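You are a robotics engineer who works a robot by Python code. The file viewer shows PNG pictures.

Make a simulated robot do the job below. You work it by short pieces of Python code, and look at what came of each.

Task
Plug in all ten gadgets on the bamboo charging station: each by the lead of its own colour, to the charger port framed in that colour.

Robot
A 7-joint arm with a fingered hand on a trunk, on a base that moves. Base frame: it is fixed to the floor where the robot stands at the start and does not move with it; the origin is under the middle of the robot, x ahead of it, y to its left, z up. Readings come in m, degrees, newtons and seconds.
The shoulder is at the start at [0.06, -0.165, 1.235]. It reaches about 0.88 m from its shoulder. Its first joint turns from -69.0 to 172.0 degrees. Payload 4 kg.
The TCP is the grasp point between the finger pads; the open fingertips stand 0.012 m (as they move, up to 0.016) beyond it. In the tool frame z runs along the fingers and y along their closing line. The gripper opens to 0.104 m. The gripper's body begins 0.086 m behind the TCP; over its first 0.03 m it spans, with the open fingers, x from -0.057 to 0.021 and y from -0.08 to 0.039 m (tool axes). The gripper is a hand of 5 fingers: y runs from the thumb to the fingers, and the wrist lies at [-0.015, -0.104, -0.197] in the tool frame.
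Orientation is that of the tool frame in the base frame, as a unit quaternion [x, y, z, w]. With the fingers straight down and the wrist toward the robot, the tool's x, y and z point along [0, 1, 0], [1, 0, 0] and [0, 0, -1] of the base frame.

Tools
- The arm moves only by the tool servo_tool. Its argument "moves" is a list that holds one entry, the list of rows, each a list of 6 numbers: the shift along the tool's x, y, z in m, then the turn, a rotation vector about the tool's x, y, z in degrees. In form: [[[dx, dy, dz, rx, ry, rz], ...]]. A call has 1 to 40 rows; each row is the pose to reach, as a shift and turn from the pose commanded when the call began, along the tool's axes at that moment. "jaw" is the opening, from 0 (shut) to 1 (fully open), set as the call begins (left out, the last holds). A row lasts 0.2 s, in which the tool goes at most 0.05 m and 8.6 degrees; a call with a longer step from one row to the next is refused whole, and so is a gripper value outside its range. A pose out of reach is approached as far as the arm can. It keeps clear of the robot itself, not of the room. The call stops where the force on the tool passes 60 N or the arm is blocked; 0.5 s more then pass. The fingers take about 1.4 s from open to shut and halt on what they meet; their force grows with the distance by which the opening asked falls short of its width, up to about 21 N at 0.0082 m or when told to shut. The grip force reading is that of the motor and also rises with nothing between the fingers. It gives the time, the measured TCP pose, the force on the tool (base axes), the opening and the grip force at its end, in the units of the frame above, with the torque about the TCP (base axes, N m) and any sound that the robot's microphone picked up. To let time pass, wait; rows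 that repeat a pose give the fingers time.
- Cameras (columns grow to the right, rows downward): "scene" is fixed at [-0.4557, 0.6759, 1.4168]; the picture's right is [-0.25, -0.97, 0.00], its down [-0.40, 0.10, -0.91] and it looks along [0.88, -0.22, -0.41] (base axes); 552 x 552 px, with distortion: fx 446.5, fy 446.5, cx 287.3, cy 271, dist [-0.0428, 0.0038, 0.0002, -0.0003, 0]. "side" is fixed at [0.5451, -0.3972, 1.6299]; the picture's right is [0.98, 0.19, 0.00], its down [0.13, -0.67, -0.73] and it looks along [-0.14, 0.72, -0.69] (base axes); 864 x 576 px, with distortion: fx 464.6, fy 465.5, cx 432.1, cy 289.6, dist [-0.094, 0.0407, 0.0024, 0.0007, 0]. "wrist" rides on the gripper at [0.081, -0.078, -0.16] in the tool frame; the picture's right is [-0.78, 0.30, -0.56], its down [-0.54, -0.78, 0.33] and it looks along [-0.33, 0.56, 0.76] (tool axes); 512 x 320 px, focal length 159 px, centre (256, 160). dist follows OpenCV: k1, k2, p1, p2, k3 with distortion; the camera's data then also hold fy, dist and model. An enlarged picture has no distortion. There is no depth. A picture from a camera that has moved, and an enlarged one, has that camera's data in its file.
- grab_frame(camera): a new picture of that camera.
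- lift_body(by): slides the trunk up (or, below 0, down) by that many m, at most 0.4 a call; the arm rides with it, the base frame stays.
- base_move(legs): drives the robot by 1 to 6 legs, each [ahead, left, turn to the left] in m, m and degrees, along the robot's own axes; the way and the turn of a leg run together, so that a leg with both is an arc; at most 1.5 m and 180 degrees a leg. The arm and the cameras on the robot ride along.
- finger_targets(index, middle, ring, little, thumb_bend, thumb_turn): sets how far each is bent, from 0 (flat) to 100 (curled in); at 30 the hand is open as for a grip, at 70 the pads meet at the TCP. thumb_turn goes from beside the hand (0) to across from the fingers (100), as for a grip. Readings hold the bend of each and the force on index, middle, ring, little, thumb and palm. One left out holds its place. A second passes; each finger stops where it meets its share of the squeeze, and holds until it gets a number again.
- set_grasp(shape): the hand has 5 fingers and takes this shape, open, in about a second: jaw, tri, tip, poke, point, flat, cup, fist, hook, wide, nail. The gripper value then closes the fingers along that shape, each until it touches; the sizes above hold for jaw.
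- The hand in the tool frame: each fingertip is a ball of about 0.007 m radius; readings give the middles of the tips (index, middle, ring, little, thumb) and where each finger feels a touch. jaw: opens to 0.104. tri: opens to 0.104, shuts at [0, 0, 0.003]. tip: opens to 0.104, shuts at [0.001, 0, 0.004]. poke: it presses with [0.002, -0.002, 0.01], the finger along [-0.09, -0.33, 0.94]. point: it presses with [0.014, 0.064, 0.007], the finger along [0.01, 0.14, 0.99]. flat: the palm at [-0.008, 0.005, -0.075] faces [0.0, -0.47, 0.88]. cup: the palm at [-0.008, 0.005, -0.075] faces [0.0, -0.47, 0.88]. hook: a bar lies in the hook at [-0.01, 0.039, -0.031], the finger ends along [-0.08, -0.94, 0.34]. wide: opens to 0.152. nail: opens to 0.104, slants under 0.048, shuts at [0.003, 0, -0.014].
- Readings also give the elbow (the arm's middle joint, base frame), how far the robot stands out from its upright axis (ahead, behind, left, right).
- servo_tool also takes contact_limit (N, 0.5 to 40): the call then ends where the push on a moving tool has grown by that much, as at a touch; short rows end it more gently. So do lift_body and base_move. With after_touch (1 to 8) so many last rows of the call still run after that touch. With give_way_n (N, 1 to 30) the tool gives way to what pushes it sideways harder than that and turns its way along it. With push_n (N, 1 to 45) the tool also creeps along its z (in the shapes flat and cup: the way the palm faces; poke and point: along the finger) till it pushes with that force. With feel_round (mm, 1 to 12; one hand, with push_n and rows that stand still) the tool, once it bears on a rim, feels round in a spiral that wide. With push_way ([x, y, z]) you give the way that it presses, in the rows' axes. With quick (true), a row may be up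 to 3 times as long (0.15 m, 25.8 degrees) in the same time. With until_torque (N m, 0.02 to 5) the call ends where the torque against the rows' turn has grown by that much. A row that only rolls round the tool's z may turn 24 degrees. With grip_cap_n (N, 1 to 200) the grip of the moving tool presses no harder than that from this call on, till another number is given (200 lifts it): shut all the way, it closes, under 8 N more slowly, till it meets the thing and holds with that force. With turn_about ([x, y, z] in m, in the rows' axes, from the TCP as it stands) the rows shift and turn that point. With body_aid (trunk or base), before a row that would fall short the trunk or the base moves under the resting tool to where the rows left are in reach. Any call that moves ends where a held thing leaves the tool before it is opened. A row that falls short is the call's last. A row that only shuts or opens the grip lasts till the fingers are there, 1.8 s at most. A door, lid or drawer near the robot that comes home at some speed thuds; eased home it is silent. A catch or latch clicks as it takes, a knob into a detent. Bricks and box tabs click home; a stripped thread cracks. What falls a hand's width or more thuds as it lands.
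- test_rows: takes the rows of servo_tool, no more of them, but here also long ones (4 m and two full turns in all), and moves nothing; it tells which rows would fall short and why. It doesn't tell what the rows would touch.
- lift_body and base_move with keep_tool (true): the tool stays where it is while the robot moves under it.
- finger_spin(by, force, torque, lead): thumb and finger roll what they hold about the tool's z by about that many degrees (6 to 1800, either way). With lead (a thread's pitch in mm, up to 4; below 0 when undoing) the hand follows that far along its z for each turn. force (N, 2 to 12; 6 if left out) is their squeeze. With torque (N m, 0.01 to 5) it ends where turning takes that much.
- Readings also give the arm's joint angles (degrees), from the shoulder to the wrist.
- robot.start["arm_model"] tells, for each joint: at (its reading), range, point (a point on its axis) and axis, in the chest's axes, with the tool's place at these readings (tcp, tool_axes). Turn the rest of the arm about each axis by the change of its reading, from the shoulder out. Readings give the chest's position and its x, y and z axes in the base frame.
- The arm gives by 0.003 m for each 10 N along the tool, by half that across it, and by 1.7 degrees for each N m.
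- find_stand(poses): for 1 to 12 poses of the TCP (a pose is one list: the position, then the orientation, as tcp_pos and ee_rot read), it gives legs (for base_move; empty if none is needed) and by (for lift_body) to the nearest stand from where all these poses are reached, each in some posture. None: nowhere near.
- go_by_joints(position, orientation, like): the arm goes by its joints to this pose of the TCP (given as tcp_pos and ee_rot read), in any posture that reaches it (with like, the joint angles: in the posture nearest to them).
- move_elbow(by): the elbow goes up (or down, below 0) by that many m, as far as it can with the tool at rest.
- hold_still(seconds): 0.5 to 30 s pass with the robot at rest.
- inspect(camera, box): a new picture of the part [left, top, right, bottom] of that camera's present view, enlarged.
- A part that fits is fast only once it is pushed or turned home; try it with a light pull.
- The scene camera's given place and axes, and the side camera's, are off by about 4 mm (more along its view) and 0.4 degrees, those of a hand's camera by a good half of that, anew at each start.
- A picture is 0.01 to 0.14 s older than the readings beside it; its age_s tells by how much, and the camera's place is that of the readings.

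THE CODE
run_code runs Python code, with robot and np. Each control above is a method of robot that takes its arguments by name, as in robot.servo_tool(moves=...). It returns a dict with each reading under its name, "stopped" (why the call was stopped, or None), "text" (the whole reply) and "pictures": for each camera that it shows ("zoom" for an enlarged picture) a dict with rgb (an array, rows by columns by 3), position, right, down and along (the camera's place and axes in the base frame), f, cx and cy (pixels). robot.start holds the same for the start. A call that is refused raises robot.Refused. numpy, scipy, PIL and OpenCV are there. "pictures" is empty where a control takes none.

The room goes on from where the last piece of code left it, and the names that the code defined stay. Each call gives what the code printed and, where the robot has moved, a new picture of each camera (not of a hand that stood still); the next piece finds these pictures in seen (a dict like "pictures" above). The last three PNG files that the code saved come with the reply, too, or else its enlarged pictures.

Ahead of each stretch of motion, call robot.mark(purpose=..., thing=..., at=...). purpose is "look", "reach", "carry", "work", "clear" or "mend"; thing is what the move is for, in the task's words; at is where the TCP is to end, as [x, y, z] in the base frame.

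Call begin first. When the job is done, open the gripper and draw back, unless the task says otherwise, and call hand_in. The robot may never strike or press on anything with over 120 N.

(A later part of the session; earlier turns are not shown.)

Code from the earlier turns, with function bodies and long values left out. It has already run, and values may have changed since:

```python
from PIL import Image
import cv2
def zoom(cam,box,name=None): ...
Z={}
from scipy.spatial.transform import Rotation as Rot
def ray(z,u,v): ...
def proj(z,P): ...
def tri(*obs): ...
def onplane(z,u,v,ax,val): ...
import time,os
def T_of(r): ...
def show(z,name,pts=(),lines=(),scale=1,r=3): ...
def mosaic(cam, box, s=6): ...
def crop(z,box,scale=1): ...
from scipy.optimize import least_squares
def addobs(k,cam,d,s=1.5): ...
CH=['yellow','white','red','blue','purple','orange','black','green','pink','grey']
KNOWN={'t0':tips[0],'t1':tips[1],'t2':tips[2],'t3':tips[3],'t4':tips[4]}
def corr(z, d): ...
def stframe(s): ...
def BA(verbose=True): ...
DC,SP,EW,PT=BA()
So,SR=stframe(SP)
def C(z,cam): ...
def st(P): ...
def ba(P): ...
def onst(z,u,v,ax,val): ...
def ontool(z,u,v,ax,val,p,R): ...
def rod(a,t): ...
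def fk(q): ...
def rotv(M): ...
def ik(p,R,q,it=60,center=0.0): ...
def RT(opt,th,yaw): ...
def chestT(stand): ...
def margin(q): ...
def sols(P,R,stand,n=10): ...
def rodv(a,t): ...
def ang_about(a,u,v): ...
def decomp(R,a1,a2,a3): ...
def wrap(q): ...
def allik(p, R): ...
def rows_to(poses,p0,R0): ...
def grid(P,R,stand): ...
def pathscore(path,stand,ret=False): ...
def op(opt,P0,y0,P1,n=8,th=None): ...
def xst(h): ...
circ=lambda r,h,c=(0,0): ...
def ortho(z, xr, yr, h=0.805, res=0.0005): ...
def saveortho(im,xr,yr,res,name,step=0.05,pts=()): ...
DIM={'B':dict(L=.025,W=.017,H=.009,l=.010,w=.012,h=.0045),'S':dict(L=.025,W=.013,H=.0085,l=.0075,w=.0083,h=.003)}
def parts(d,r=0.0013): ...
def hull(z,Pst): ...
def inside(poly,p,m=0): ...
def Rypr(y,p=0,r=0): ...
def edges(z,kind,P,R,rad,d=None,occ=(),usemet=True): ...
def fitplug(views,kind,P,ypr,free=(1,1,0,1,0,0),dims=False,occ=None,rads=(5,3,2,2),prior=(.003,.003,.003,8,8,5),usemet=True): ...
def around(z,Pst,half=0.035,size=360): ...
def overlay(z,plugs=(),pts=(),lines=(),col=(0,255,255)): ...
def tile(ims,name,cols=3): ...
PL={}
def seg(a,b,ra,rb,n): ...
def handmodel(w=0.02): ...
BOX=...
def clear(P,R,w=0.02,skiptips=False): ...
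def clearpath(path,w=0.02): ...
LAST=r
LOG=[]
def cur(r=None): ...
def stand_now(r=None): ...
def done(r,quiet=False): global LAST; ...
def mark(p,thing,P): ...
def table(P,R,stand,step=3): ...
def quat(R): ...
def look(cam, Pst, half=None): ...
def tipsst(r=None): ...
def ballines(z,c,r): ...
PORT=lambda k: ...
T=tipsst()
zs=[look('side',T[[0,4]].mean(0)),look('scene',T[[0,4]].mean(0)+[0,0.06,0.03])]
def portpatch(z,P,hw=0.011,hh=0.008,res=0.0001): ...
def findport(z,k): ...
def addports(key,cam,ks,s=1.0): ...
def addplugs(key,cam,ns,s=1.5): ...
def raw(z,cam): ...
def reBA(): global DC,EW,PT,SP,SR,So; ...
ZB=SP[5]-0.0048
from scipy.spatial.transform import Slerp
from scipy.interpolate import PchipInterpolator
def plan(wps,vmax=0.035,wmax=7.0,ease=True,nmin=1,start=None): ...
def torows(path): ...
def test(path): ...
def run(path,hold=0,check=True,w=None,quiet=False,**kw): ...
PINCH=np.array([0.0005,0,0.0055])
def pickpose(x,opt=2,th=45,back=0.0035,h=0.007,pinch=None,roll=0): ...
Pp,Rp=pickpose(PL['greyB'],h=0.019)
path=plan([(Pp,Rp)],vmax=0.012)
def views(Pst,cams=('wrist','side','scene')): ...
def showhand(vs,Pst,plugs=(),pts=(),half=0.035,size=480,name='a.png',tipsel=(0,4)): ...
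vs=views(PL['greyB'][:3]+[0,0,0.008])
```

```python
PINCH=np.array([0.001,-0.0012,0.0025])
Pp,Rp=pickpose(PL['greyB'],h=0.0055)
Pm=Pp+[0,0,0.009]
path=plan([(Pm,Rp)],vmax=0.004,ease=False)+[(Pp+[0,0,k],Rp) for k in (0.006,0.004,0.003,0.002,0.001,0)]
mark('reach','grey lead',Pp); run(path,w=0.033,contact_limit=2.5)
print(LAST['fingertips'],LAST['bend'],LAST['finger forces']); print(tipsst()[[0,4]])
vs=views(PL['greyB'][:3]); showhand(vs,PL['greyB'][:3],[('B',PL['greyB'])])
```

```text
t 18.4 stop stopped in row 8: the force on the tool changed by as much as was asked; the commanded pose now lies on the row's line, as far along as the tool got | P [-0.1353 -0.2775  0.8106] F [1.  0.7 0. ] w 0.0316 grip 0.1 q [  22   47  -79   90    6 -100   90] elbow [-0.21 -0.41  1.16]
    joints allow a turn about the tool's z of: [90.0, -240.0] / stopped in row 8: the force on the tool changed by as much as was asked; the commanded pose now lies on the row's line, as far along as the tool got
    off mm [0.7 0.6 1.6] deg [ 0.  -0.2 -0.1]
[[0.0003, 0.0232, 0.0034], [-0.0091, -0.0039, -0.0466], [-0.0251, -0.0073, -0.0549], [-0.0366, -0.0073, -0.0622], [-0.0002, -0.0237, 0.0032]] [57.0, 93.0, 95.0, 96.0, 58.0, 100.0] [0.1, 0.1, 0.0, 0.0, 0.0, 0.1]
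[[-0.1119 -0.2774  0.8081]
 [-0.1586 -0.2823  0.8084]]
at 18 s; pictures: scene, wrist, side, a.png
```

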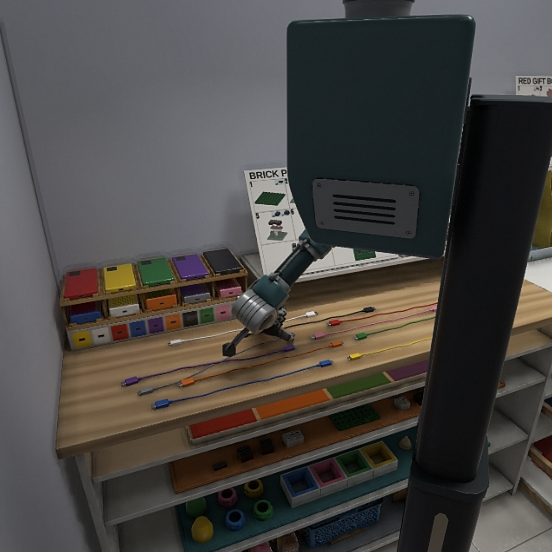

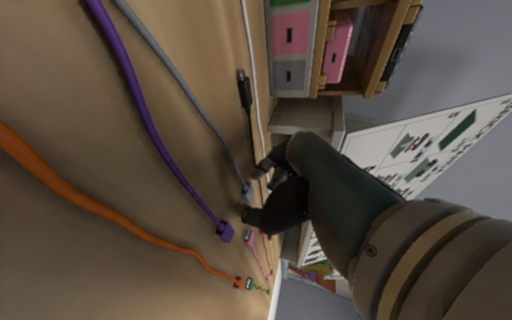

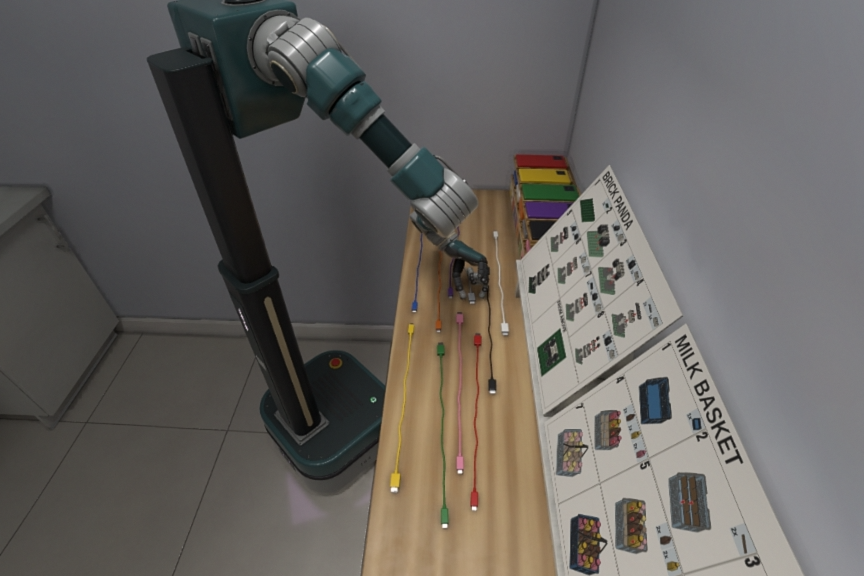

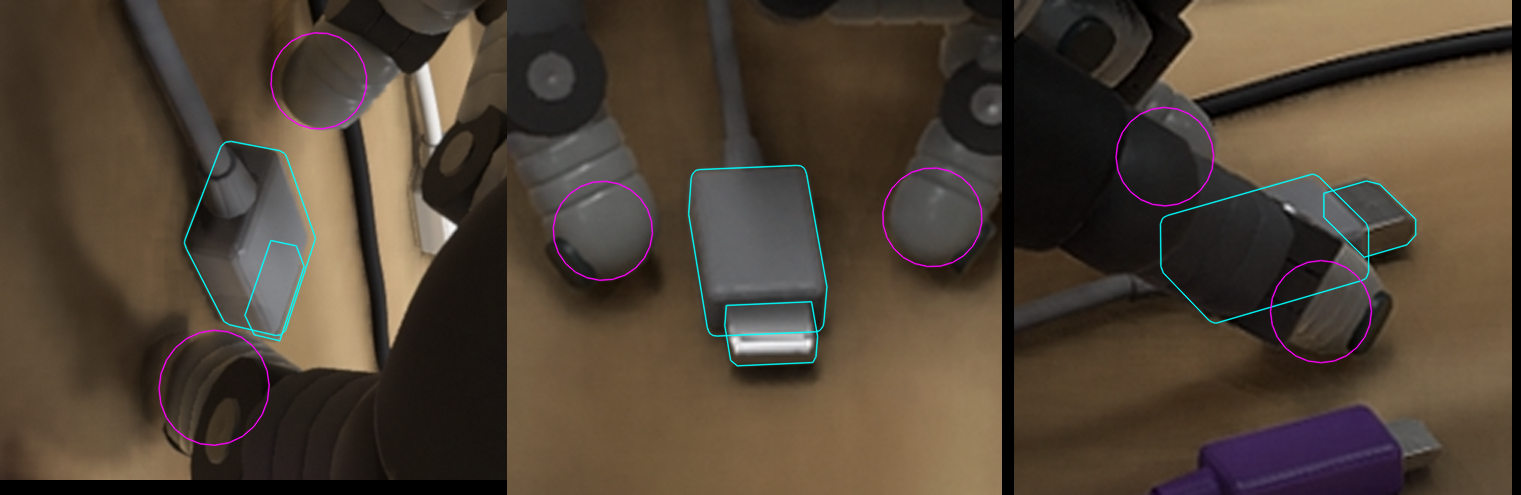

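```python
P,R=cur(); Pg=P+[-0.0008,0,-0.0007]
mark('reach','grey lead',Pg); run([(Pg,R)],hold=3,w=0.0,check=False)
print(LAST['fingertips'],LAST['bend'],LAST['finger forces']); print(tipsst()[[0,4]])
vs=views(PL['greyB'][:3]); showhand(vs,PL['greyB'][:3],[('B',PL['greyB'])])
```

```text
t 19.7 stop None | P [-0.1358 -0.2775  0.8107] F [ 0.8 -1.4  3.8] w 0.0096 grip 21.1 q [  22   47  -79   90    6 -100   90] elbow [-0.22 -0.41  1.16]
    mean force: [0.77, 0.11, 2.32] / touch: [[0.001, 0.009, 0.0064], -, -, -, [-0.0002, -0.0098, 0.0028]] / joints allow a turn about the tool's z of: [90.0, -240.0]
    off mm [ 0.3 -0.   0.8] deg [-0.1 -0.   0.1]
[[0.0011, 0.0109, 0.0052], [-0.0084, -0.0032, -0.0486], [-0.0247, -0.0068, -0.0574], [-0.036, -0.0079, -0.0629], [0.0002, -0.0147, 0.0029]] [65.0, 94.0, 96.0, 97.0, 64.0, 100.0] [18.6, 0.1, 0.1, 0.0, 15.1, 0.0]
[[-0.1246 -0.2793  0.8063]
 [-0.1502 -0.2809  0.8084]]
at 20 s; pictures: scene, wrist, side, a.png
```

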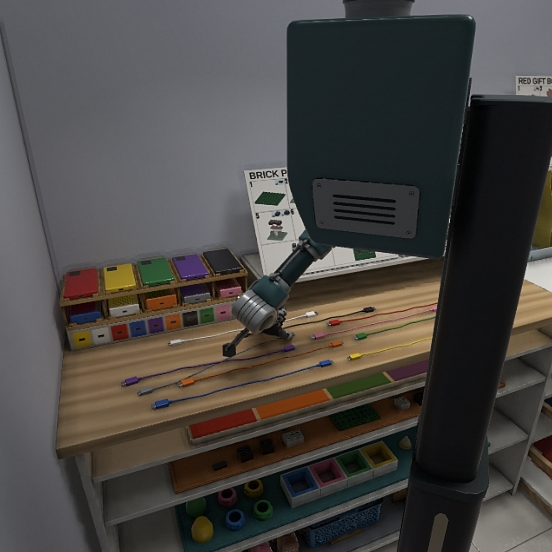

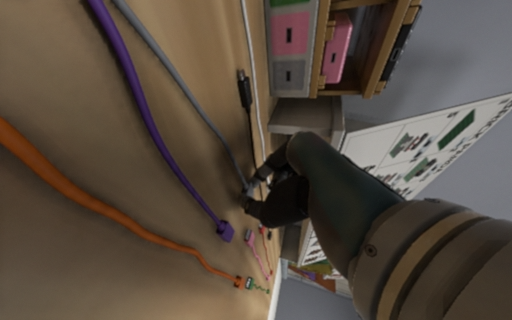

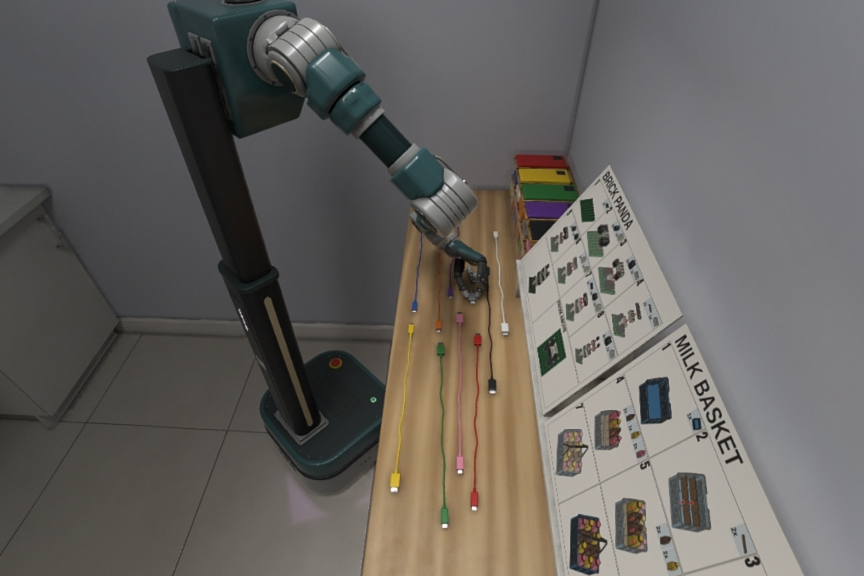

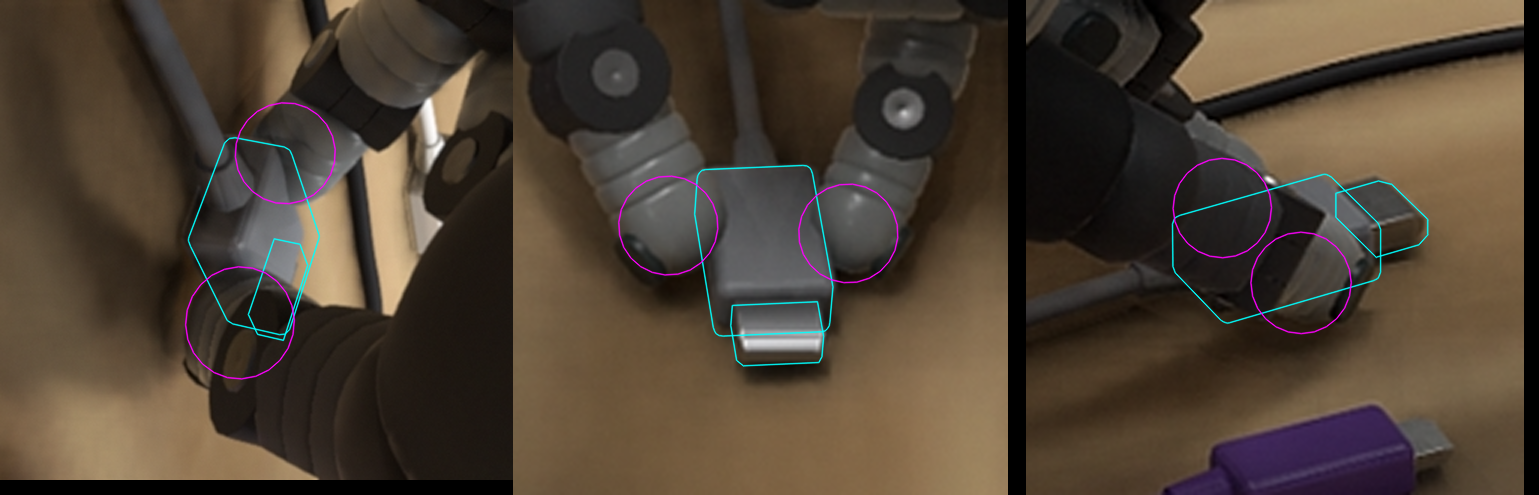

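```python
def sethold(x):
    global HOLD
    P,R=cur(); HOLD=((x[:3]-P)@R,R.T@Rypr(*x[3:]))
def plugnow():
    P,R=cur(); return np.r_[P+R@HOLD[0],Rot.from_matrix(R@HOLD[1]).as_euler('ZYX',degrees=True)]
def toolfor(P,yaw=0,pitch=0,roll=0):
    R=Rypr(yaw,pitch,roll)@HOLD[1].T; return np.array(P,float)-R@HOLD[0],R
def atport(k,gap):
    d=DIM['B' if k[0]=='C' else 'S']; return PORT(k)-np.array([gap+d['l']+d['L']/2,0,0])
def fingerocc(z):
    P,R=cur(); H=handmodel(0.012); out=[]
    for h in H[:-2]:
        c=h[:3]@R.T+P
        if np.linalg.norm(ba(c)-z['position'])<np.linalg.norm(ba(P)-z['position'])+0.012 and (ba(c)-z['position'])@z['along']>0.05 and np.linalg.norm(c-P)<0.07: out.append(proj(z,ba(np.array(ballines(z,c,h[3]+0.001)))))
    return out+[proj(z,ba(np.array(ballines(z,t,0.0082)))) for t in tipsst()[[0,4]]]
x=fitplug(vs,'B',PL['greyB'][:3],PL['greyB'][3:],occ=[fingerocc(z) for z in vs]); print(x[0],x[2:]); sethold(x[0])
x0=plugnow()
path=plan([toolfor(x0[:3]+[0,0.002,0.02],x0[3]),toolfor([-0.09,-0.24,0.842],-45),toolfor(atport('Cgrey',0.010))],vmax=0.02,wmax=6)
print(len(path),clearpath(path),clear(*toolfor(atport('Cgrey',-0.0087)),0.012))
mark('carry','grey lead',path[-1][0]); run(path,hold=1)
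print(LAST['fingertips'],LAST['bend'],LAST['finger forces']); x=plugnow(); print(x)
vs=views(x[:3]); showhand(vs,x[:3]+[0.01,0,0],[('B',x)],[PORT('Cgrey')])
```

```text
[ -0.1368  -0.2825   0.8058 -80.4282   0.       0.    ] ([7, 26, 25], 0.23670773910640633)
17 {'bench': np.float64(0.0097), 'station': np.float64(0.0238), 'wall': np.float64(0.3259), 'riser': np.float64(0.04), 'leg': np.float64(0.0348), 'board': np.float64(0.0565)} {'bench': np.float64(0.02362845485778054), 'station': np.float64(0.005055113559025071), 'wall': np.float64(0.39719293883765877), 'riser': np.float64(0.02763537565459983), 'leg': np.float64(0.027347625093423557), 'board': np.float64(0.045265299782401194)}
t 23.5 stop None | P [-0.036  -0.1969  0.8347] F [ 0.1  0.6 -0.2] w 0.0077 grip 10.0 q [ 30  66 -95  91 -49 -41  78] elbow [-0.18 -0.46  1.26]
    touch: [[0.0003, 0.0067, 0.0043], -, -, -, [0.0005, -0.0092, 0.0029]] / joints allow a turn about the tool's z of: [230.0, -60.0]
    off mm [ 0.1 -1.  -1.1] deg [ 0.1  0.1 -0. ]
[[0.0011, 0.0109, 0.0052], [-0.0086, -0.0012, -0.0579], [-0.025, -0.0046, -0.0649], [-0.0369, -0.0048, -0.0712], [0.0002, -0.0147, 0.0029]] [65.0, 100.0, 100.0, 100.0, 65.0, 100.0] [9.6, 0.0, 0.0, 0.1, 9.6, 0.0]
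[-0.0314 -0.1987  0.8298 -0.0108  0.1383  0.0715]
at 24 s; pictures: scene, wrist, side, a.png
```

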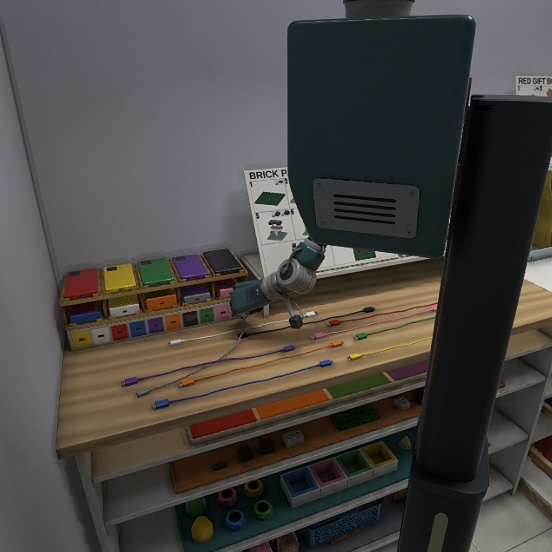

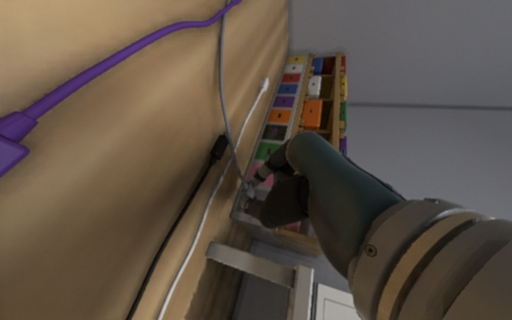

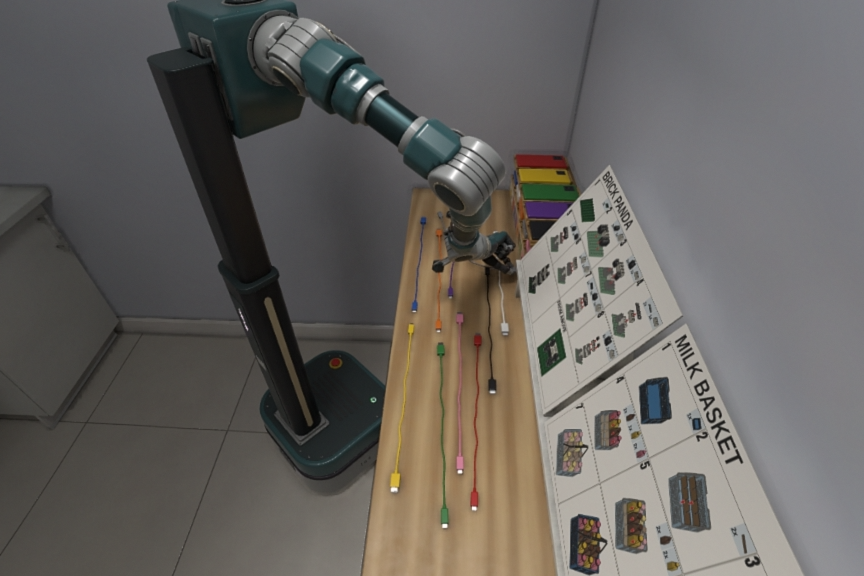

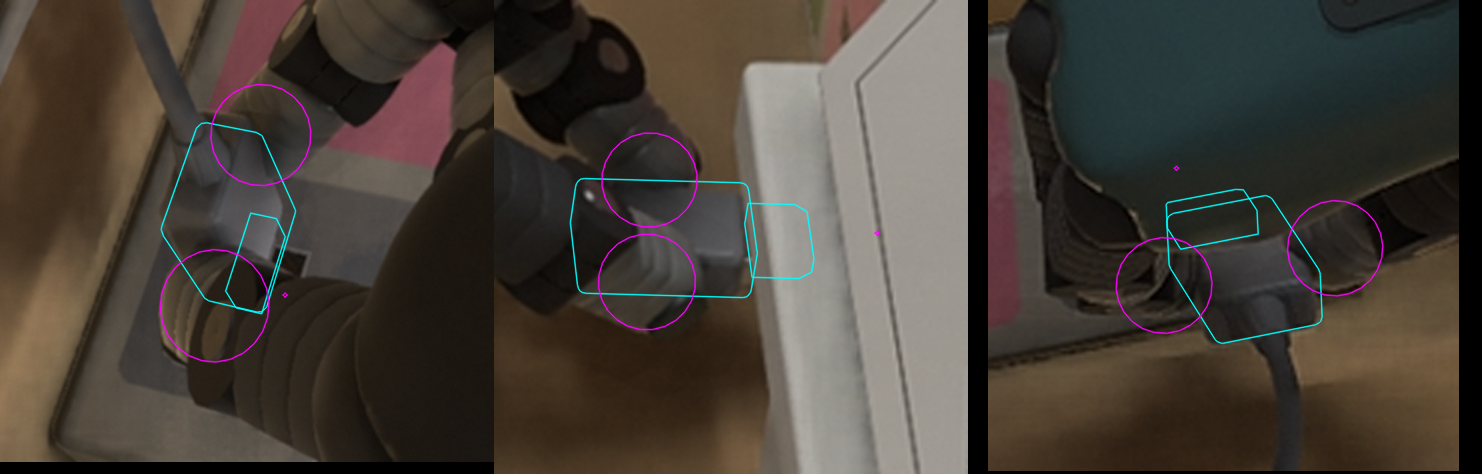

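```python
def bright(im,g=None):
    a=im.astype(np.float32); hi=np.percentile(a,97) if g is None else 255/g; return np.clip((a/hi)**0.8*235,0,255).astype(np.uint8)
def showfit(vs,x,kind,pts=(),half=0.022,size=440,name='a.png',both=True,shift=(0.004,0,0)):
    top=[];bot=[]
    for z in vs:
        a=around(z,x[:3]+shift,half,size); a['rgb']=bright(a['rgb']); top.append(a['rgb']); bot.append(overlay(a,[(kind,x)],pts))
    tile((top if both else [])+bot,name,len(vs))
f=fitplug(vs,'B',x[:3],x[3:],free=(1,1,1,1,1,1),occ=[fingerocc(z) for z in vs],usemet=False,prior=(.002,.002,.002,5,5,5)); print(f[0],f[2:])
showfit(vs,f[0],'B',[PORT('Cgrey')])
```

```text
[-0.03   -0.1988  0.8284 -3.3656  0.4372  0.7996] ([21, 8, 11], 0.176361538191927)
at 24 s; pictures: a.png
```

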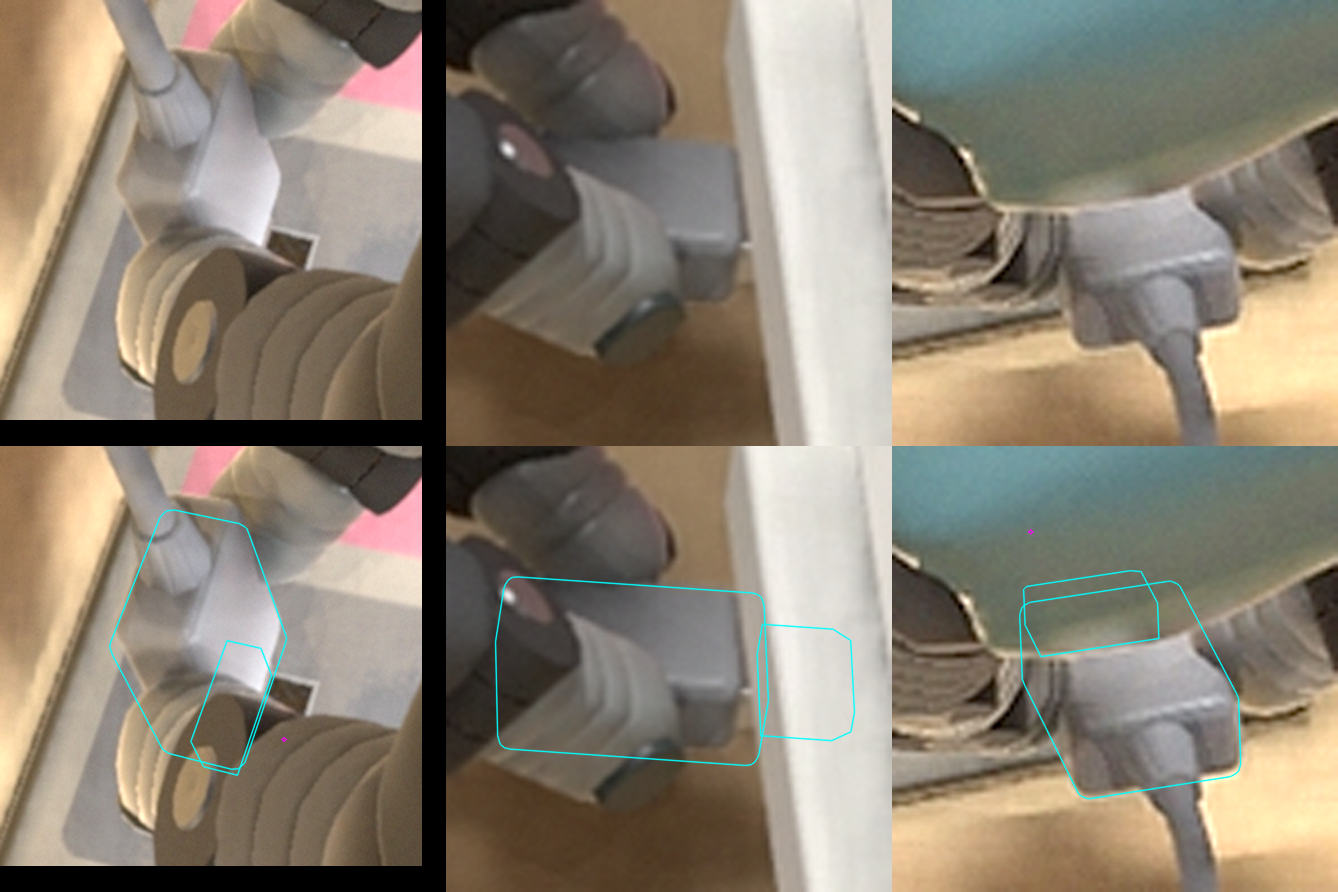

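```python
def corner(kind,n):
    d=DIM[kind]; k=0.0005
    if n=='rel': return np.array([-d['L']/2-.008,0,0])
    if n[0]=='m': return np.array([d['L']/2+d['l'],{'l':1,'r':-1,'c':0}[n[2]]*(d['w']/2-.0007),{'t':1,'b':-1,'c':0}[n[1]]*(d['h']/2-.0007)])
    return np.array([{'f':1,'r':-1}[n[0]]*(d['L']/2-k),{'l':1,'r':-1}[n[2]]*(d['W']/2-k),{'t':1,'b':-1}[n[1]]*(d['H']/2-k)])
def manual(kind,x0,obs,prior=(.003,.003,.003,6,6,6)):
    x0=np.array(x0,float)
    def f(y):
        x=x0+y*np.array(prior); R=Rypr(*x[3:]); r=[y]
        for z,d in obs:
            for n,uv in d.items():
                P=ba(corner(kind,n)@R.T+x[:3]); r.append((proj(z,P)-uv)*((P-z['position'])@z['along'])/z['f']/0.0003)
        return np.concatenate(r)
    s=least_squares(f,np.zeros(6)); print('res',s.fun[6:].round(1)); return x0+s.x*np.array(prior)
cr=[around(z,f[0][:3]+(0.004,0,0),0.022,440) for z in vs]
xm=manual('B',x,[(cr[0],dict(rtr=(190,186),rtl=(233,58),rbr=(121,180),rbl=(173,49),ftl=(278,165))),(cr[1],dict(ftr=(284,238),fbr=(286,295),ftl=(286,146))),(cr[2],dict(rbl=(188,346),rbr=(344,320),rtr=(341,250),rtl=(182,282)))])
print(x,xm); showfit(vs,xm,'B',[PORT('Cgrey')],both=False)
w=C(mosaic('wrist',[235,45,345,165]),'wrist'); Z['W2']=dict(w); b=robot.grab_frame(camera='wrist')['pictures']['wrist']; Z['W2'].update({k:b[k] for k in('position','right','down','along')})
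for k in ['Cgreen','Cblack','Corange','Cpurple','Cblue','Gorange','Gwhite']: print(k,findport(w,k))
Image.fromarray(overlay(w,pts=[PORT(k) for k in PT if k[0] in 'CG'])).save('b.png')
```

```text
res [ 4.5  4.4  4.8 -0.2 -0.7  1.5 -2.5 -1.4  2.2  1.9  2.4 -0.6 -2.3  3.1  0.2 -2.4  0.4  5.2  0.   3.3 -1.5  0.9 -0.3  0.9]
[-0.0314 -0.1987  0.8298 -0.0108  0.1383  0.0715] [-0.0326 -0.1977  0.8291 -3.698   1.2108 -2.498 ]
Cgreen (array([ 0.    ,  0.0004, -0.0011]), np.float32(38.736244))
Cblack (array([ 0.    ,  0.0003, -0.001 ]), np.float32(36.781914))
Corange (array([ 0.    ,  0.0003, -0.001 ]), np.float32(35.382378))
Cpurple (array([ 0.    ,  0.0004, -0.0009]), np.float32(39.52176))
Cblue (array([ 0.    ,  0.0008, -0.0009]), np.float32(34.404327))
Gorange (array([ 0.    ,  0.0002, -0.0007]), np.float32(23.869139))
Gwhite (array([ 0.    , -0.0008, -0.0007]), np.float32(36.88381))
at 24 s; pictures: a.png, b.png
```

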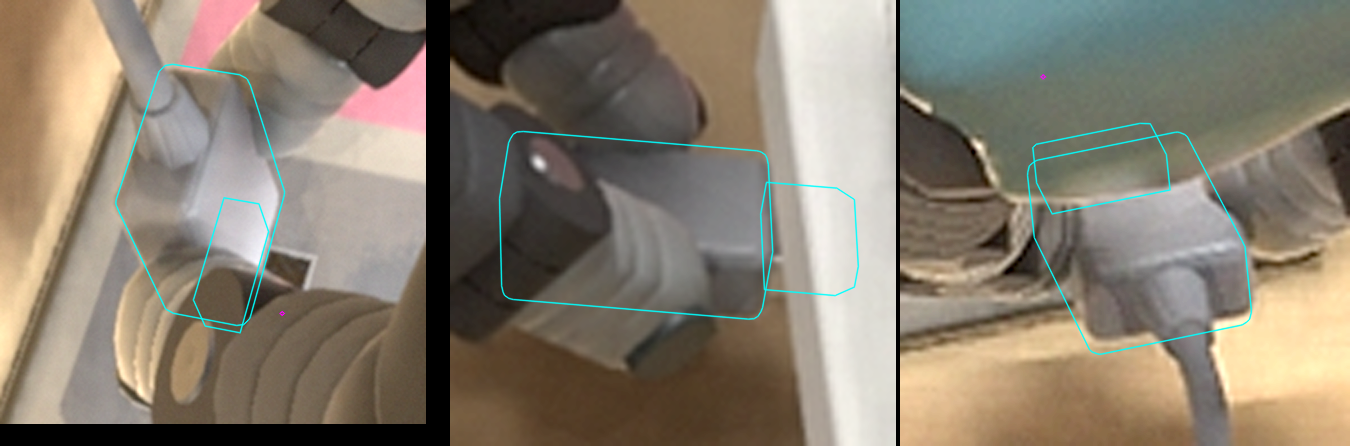

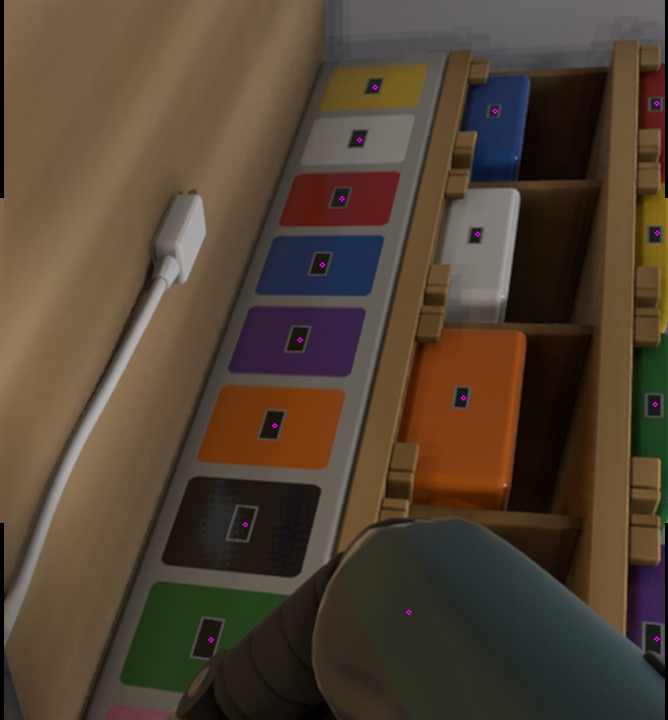

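```python
addports('W2','wrist',['Cgreen','Cblack','Corange','Cpurple','Cblue','Cred','Gorange','Gwhite'])
reBA()
for n in PL: PL[n][:3]=np.r_[st(PT[n])[:2],SP[5]]
w1=C(Z['W1'],'wrist')
tile([np.hstack([bright(around(w1,PL[n][:3],0.024,520)['rgb']),overlay(around(w1,PL[n][:3],0.024,520),[(n[-1],PL[n])])]) for n in ('purpleS','pinkB')],'a.png',1)
print(PL['purpleS'],PL['pinkB'])
```

```text
Cgreen [ 0.   0.4 -1.1] 39
Cblack [ 0.   0.3 -1. ] 37
Corange [ 0.   0.3 -1. ] 35
Cpurple [ 0.   0.4 -0.9] 40
Cblue [ 0.   0.8 -0.9] 34
Cred [ 0.   0.9 -0.8] 21
Gorange [ 0.   0.2 -0.7] 24
Gwhite [ 0.  -0.8 -0.7] 37
W rms px 0.52 max Cyellow 1.8
Sa rms px 0.4 max blackS 1.5
Sb rms px 0.49 max purpleS 1.0
Da rms px 0.52 max kgreen 1.3
d4 rms px 0.34 max yellowB 0.7
sh rms px 1.77 max t4 4.2
dh rms px 3.02 max t3 7.1
W1 rms px 0.46 max purpleS 0.8
dh3 rms px 0.57 max u0 0.8
sh3 rms px 0.32 max u4 0.5
W2 rms px 0.31 max Gwhite 0.7
scene [0.339  1.2873 2.3097] [ 0.5696 -0.4468  0.0013]
side [ 1.9688  0.927  -1.3273] [-0.1942 -0.2195  0.0421]
wrist [ 1.2725 -0.4251  0.4212] [ 0.0349 -0.0307  0.1964]
[0.5792 0.7465 0.1472 0.8307 0.044  0.8057 0.09  ] 8.432339302617287
{'W': [-0.0, -0.0, 0.1, -0.3, -0.1, 0.9], 'W1': [-0.2, -0.1, -0.0, 0.5, -0.6, -0.4], 'W2': [0.2, 0.1, -0.0, -0.1, 0.6, -0.2]}
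[ -0.1905  -0.2658   0.8057 -88.1523   0.       0.    ] [-0.1668 -0.3576  0.8057 89.9787  0.      0.    ]
at 24 s; pictures: a.png
```

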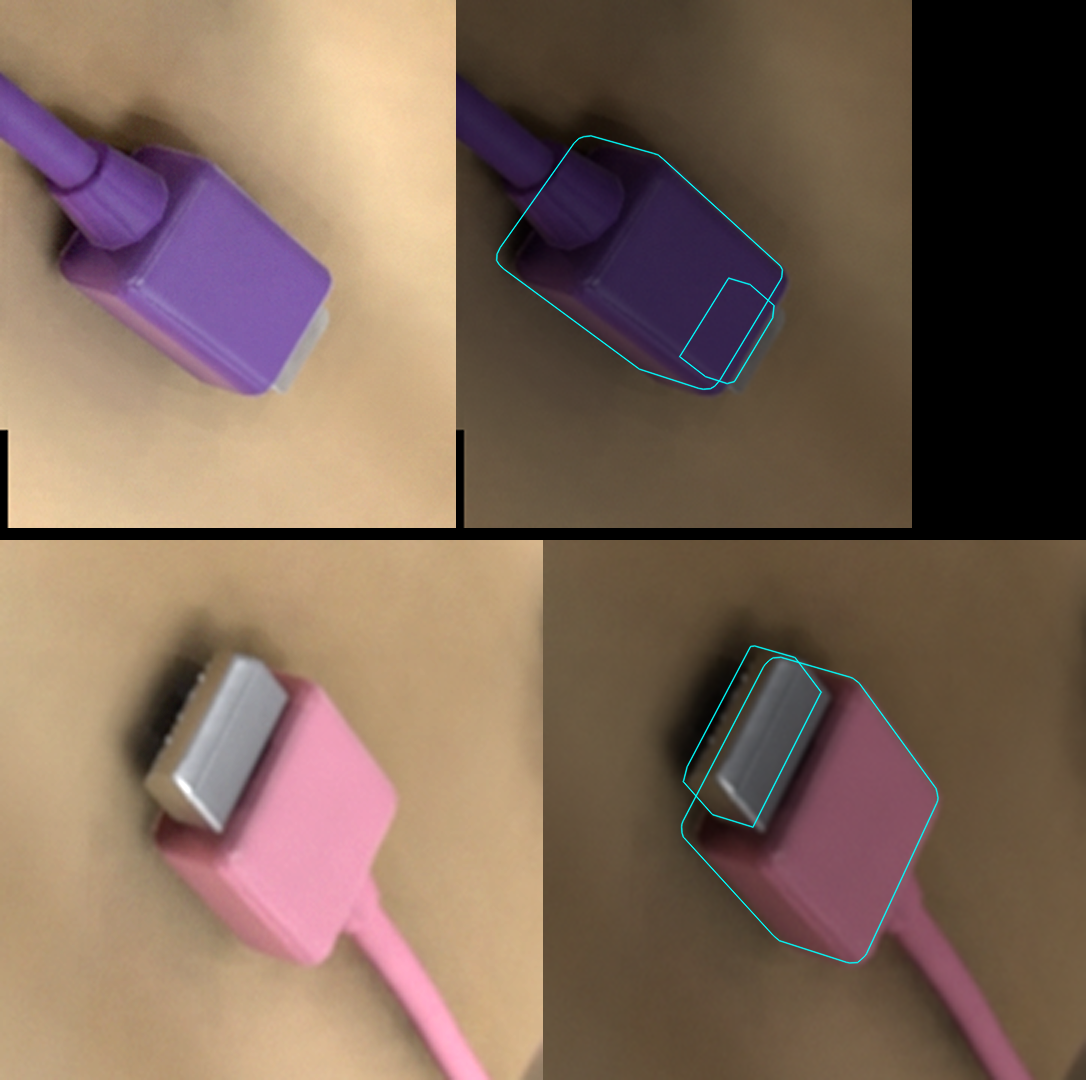

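```python
def chroma(z):
    o={k:v for k,v in z.items() if k!='_lab'}; a=cv2.GaussianBlur(z['rgb'].astype(np.float32),(0,0),0.7); s=a.sum(2,keepdims=True)+12; o['_lab']=a/s*330; return o
V0=[C(Z['W'],'wrist'),C(Z['S'],'scene'),C(Z['D'],'side')]; V0c=[chroma(z) for z in V0]; w1c=chroma(corr(Z['W1'],DC['wrist']+EW['W1']))
for n in ['pinkB','greenB','blueB','purpleB','purpleS','blueS','orangeS']:
    vv=V0c+([w1c] if n in('pinkB','purpleS') else [])
    x_,d,ne,md=fitplug(vv,n[-1],PL[n][:3],PL[n][3:],free=(1,1,1,1,0,0),dims=True,rads=(6,4,3,2)); print(n,x_,{k:float(v) for k,v in d.items()},ne,round(md,2))
```

```text
pinkB [-0.167  -0.3576  0.8058 90.5839  0.      0.    ] {'L': 0.02552, 'W': 0.01667, 'H': 0.00934, 'l': 0.00843, 'w': 0.01145, 'h': 0.00434} [44, 68, 62, 82] 0.37
greenB [-0.2105 -0.4557  0.8058 92.8515  0.      0.    ] {'L': 0.02552, 'W': 0.0162, 'H': 0.00822, 'l': 0.00763, 'w': 0.01162, 'h': 0.00431} [40, 60, 67] 0.26
blueB [-0.2783  0.048   0.8064 89.9376  0.      0.    ] {'L': 0.0258, 'W': 0.01579, 'H': 0.00892, 'l': 0.00892, 'w': 0.011, 'h': 0.00509} [89, 98, 44] 0.28
purpleB [-0.1789  0.0995  0.8065 97.5778  0.      0.    ] {'L': 0.02528, 'W': 0.01557, 'H': 0.00886, 'l': 0.00787, 'w': 0.01139, 'h': 0.00453} [96, 77, 42] 0.48
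purpleS [ -0.1906  -0.2665   0.8058 -88.5454   0.       0.    ] {'L': 0.02516, 'W': 0.01275, 'H': 0.00802, 'l': 0.00684, 'w': 0.00859, 'h': 0.00092} [45, 60, 48, 104] 0.31
blueS [ -0.2793  -0.3197   0.8058 -90.5045   0.       0.    ] {'L': 0.02498, 'W': 0.012, 'H': 0.0085, 'l': 0.00699, 'w': 0.00799, 'h': 0.00257} [44, 62, 48] 0.25
orangeS [ -0.2179  -0.3809   0.8057 -89.2284   0.       0.    ] {'L': 0.02538, 'W': 0.01286, 'H': 0.00817, 'l': 0.00649, 'w': 0.00811, 'h': 0.00263} [39, 57, 53] 0.25
at 24 s; pictures: none, as the robot has not moved
```

```python
DIM['B']=dict(L=.0253,W=.016,H=.0083,l=.0085,w=.0117,h=.0043); DIM['S']=dict(L=.025,W=.0123,H=.008,l=.0068,w=.0081,h=.0026); ZB=0.8014; ZP=0.8057
def repose(z,cam,extra=0):
    b=robot.grab_frame(camera=cam)['pictures'][cam] if cam=='wrist' else robot.start['pictures'][cam]
    o={k:v for k,v in z.items() if k!='_lab'}; o.update({k:b[k] for k in('position','right','down','along')}); return corr(o,DC[cam]+extra)
cams=('wrist','side','scene'); cr=[repose(z,c) for z,c in zip(cr,cams)]; vs=[repose(z,c) for z,c in zip(vs,cams)]
x=plugnow()
xm=manual('B',x,[(cr[0],dict(rtr=(190,186),rtl=(233,58),rbr=(121,180),rbl=(173,49),ftl=(278,165))),(cr[1],dict(ftr=(286,240),fbr=(286,295),ftl=(286,146))),(cr[2],dict(rbl=(188,346),rbr=(344,320),rtr=(341,250),rtl=(182,282)))])
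print(x,xm,PORT('Cgrey')); showfit(vs,xm,'B',[PORT('Cgrey')],both=False)
```

```text
res [ 1.6  3.3  2.3  0.3  0.7  0.7 -0.8 -0.7 -0.3  1.6  1.5 -0.4 -1.9  0.3 -0.1 -1.3  0.7  1.8 -1.3  0.9 -2.   2.3  0.8  1.2]
[-0.0313 -0.1988  0.8298 -0.052   0.1383  0.0715] [-0.0326 -0.1977  0.8291 -3.381   1.2272 -1.4326] [-0.     -0.1978  0.8307]
at 24 s; pictures: a.png
```

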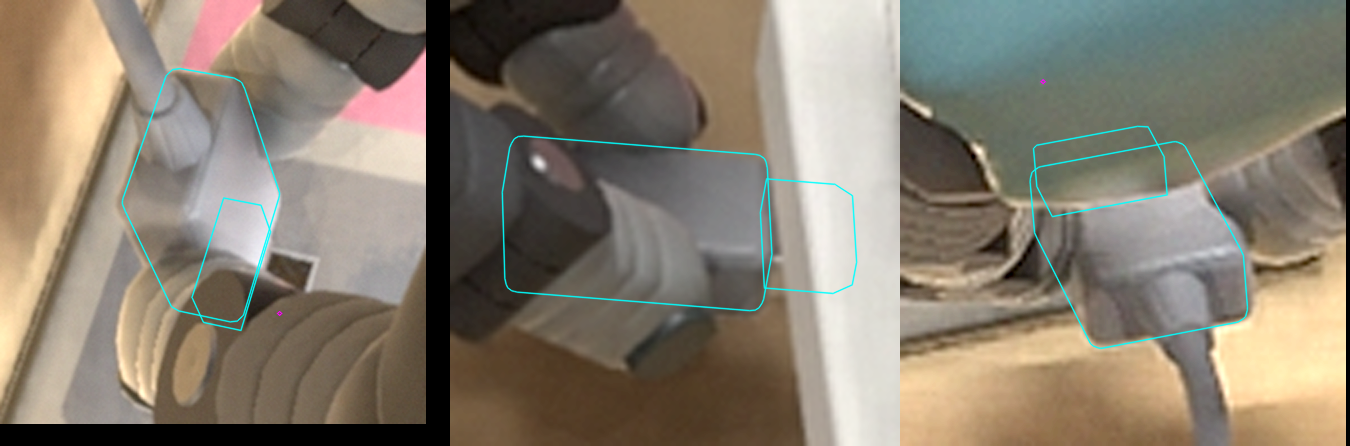

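```python
xm[3:]=[-3,0.8,-1]; sethold(xm)
def rep(k):
    x=plugnow(); d=DIM['B' if k[0]=='C' else 'S']; tip=x[:3]+Rypr(*x[3:])[:,0]*(d['L']/2+d['l'])-PORT(k)
    print('   tip vs port mm',(tip*1000).round(1),'(home at %.1f)'%(d['l']*1000),'ypr',x[3:].round(1),'ff',LAST['finger forces'][0],LAST['finger forces'][4],'tq',(np.array(LAST['torque'])@SR).round(2)); return tip
path=[toolfor(atport('Cgrey',g)) for g in (0.008,0.005,0.003,0.0015,0,-0.0015,-0.003,-0.005,-0.007,-0.009)]
mark('work','grey lead',path[-1][0]); run(path,contact_limit=4); rep('Cgrey')
x=plugnow(); vs=views(x[:3]); showfit(vs,x,'B',[PORT('Cgrey')])
```

```text
t 25.9 stop stopped in row 9: the force on the tool changed by as much as was asked; the commanded pose now lies on the row's line, as far along as the tool got | P [-0.0251 -0.1963  0.8365] F [-1.7  0.9 -0.3] w 0.0087 grip 15.4 q [ 32  67 -96  88 -56 -38  84] elbow [-0.18 -0.47  1.26]
    touch: [[0.001, 0.0062, 0.004], -, -, -, [0.0007, -0.0103, 0.0032]] / joints allow a turn about the tool's z of: [250.0, -60.0] / stopped in row 9: the force on the tool changed by as much as was asked; the commanded pose now lies on the row's line, as far along as the tool got
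    off mm [-9.4  1.1  0.3] deg [-0.1  0.2 -0.1]
   tip vs port mm [-0.4  1.   0.2] (home at 8.5) ypr [-0.1  0.2 -0.1] ff 16.8 16.3 tq [-0.02  0.   -0.04]
at 26 s; pictures: scene, wrist, side, a.png
```

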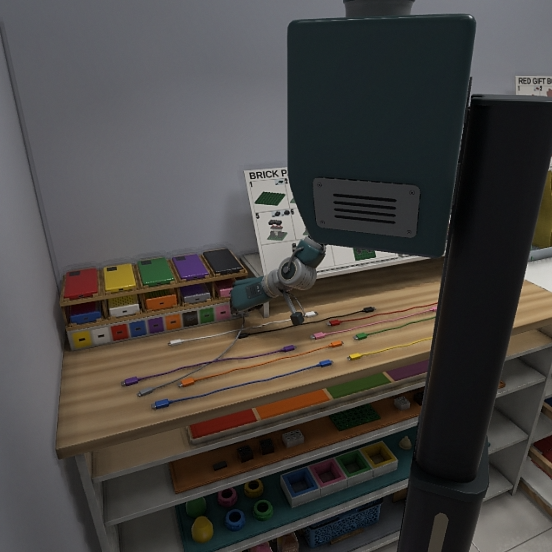

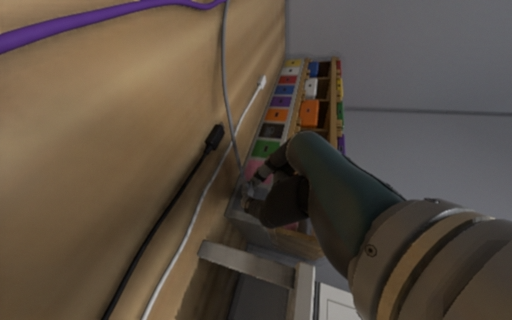

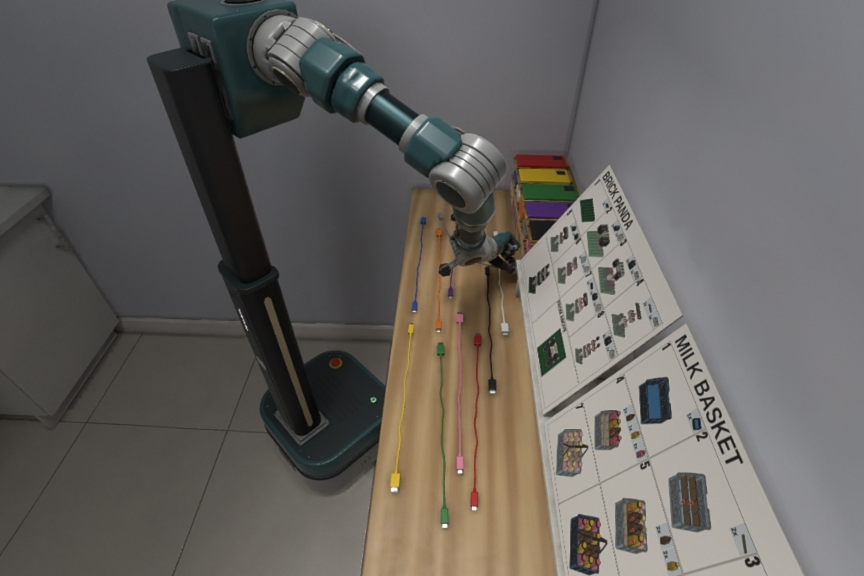

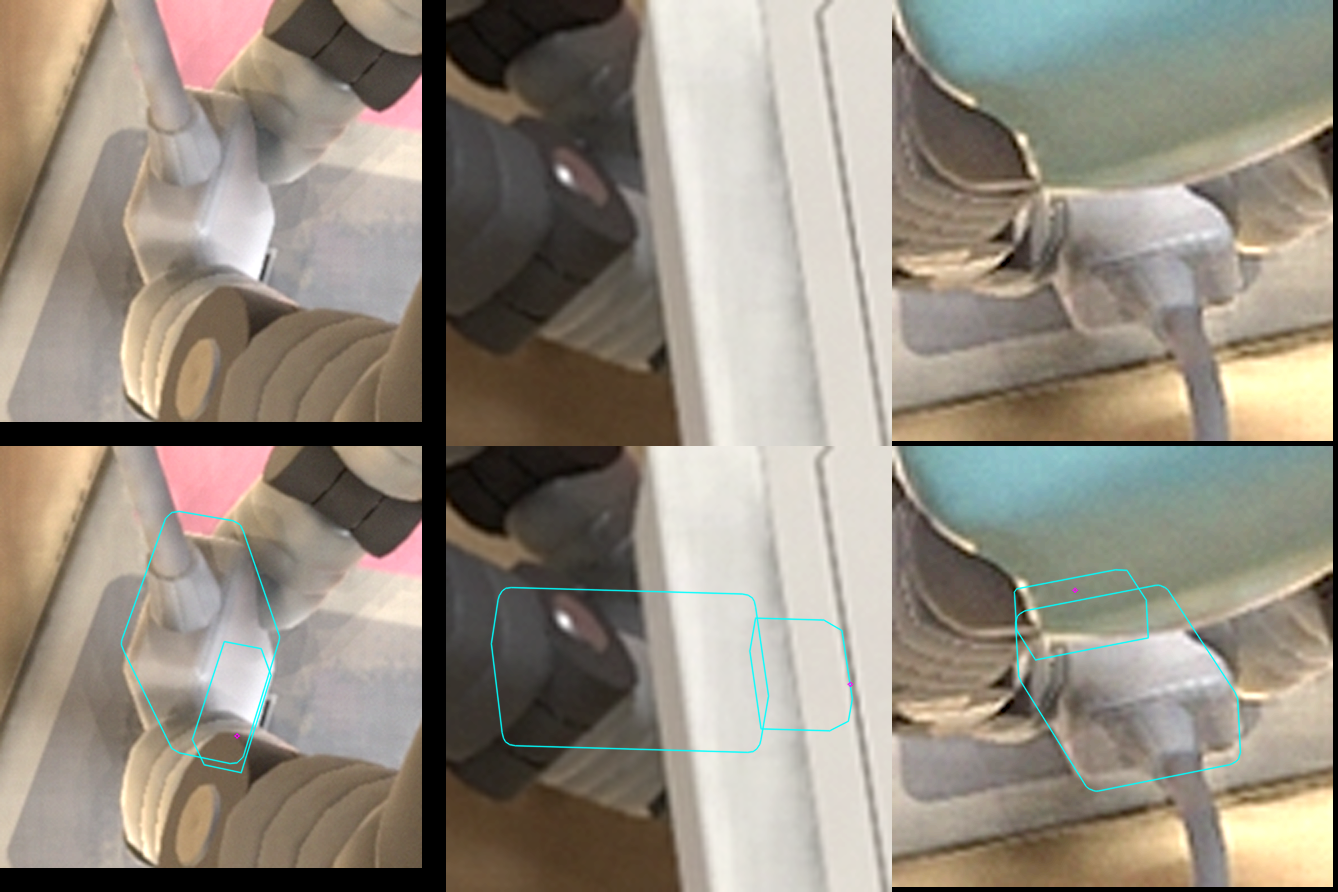

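```python
def camA(b):
    A=np.stack([b['right'],b['down'],b['along']],1); U,_,V=np.linalg.svd(A); return U@V
_b=robot.start['pictures']['wrist']; _p,_R=T_of(robot.start); CAMP=(_b['position']-_p)@_R; CAMR=_R.T@camA(_b)
def fresh():
    g=robot.grab_frame(camera='wrist'); b=g['pictures']['wrist']; R=camA(b)@CAMR.T; return st(b['position']-R@CAMP),SR.T@R
P,R=fresh(); P2,R2=cur(); print(P,P2,np.degrees(rotv(R@R2.T)))
cr=[around(z,x[:3]+(0.004,0,0),0.022,440) for z in vs]
xm=manual('B',x,[(cr[0],dict(rtr=(200,228),rtl=(240,96),rbr=(128,218),rbl=(178,88),ftl=(272,208))),(cr[2],dict(rbl=(192,331),rbr=(344,297),rtr=(335,226),rtl=(180,266)))])
print(x,xm); print(LAST['fingertips'],LAST['bend'])
```

```text
[-0.0226 -0.1966  0.837 ] [-0.0251 -0.1963  0.8365] [ 0.1185 -0.0095 -0.0723]
res [ 0.9  0.6  0.5  0.1  1.  -0.1 -1.8 -0.7 -0.   0.3  0.3 -0.4 -1.3 -0.1 -0.7  1.8  1.8 -0.6]
[-0.0216 -0.1968  0.831  -0.1275  0.1649 -0.124 ] [-0.0182 -0.1974  0.8306 -1.6588  1.7655 -2.577 ]
[[0.0005, 0.0112, 0.0042], [-0.0086, -0.0012, -0.0579], [-0.0252, -0.0041, -0.0652], [-0.0369, -0.0048, -0.0712], [-0.0002, -0.013, 0.0031]] [65.0, 100.0, 100.0, 100.0, 65.0, 100.0]
at 26 s; pictures: none, as the robot has not moved
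```

```python
NOW=fresh()
def cur(r=None):
    if r is None: return NOW[0].copy(),NOW[1].copy()
    p,R=T_of(r); return st(p),SR.T@R
def done(r,quiet=False,settle=0.6):
    global LAST,NOW; LAST=r; LOG.append({k:v for k,v in r.items() if k!='pictures'}); P0,_=cur(r)
    time.sleep(settle); NOW=fresh(); P=NOW[0]
    if not quiet: print('t',r['time'],'| P',P,'(settled',((P-P0)*1000).round(1),') F',(np.array(r['ft_force'])@SR).round(1),'w',r['width'],'grip',r['grasp_force'],'q',np.round(r['joint angles']).astype(int),'elb',st(r['elbow']).round(2))
    extra=[l[:110] for l in r['text'].split('\n') if l.split(':')[0] not in robot.start and not l.startswith(('joints allow','touch:'))]
    if extra: print('   ',' / '.join(extra))
    return r
def tipsst(r=None):
    P,R=cur(r); return np.array((r or LAST)['fingertips'])@R.T+P
P,R=cur(); path=[(P+[d,0,0],R) for d in (0.0015,0.003,0.0045,0.006,0.007,0.008,0.009)]
mark('work','grey lead',path[-1][0]); run(path,hold=2,contact_limit=14); rep('Cgrey')
x=plugnow(); vs=views(x[:3]); showfit(vs,np.r_[atport('Cgrey',-0.0085),0,0,0],'B',[PORT('Cgrey')])
```

```text
t 27.8 | P [-0.0195 -0.1944  0.8371] (settled [-0.8  1.6 -0.1] ) F [-9.4  0.7  1.3] w 0.0082 grip 20.9 q [ 32  67 -96  87 -57 -37  86] elb [-0.17 -0.46  1.26]
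    mean force: [-8.32, 1.02, 0.95]
    off mm [-5.8  2.2  0.1] deg [-0.   0.2  0.3]
   tip vs port mm [5.1 3.  0.7] (home at 8.5) ypr [ 0.1  0.4 -0. ] ff 22.9 22.2 tq [-0.    0.04  0.03]
at 28 s; pictures: scene, wrist, side, a.png
```

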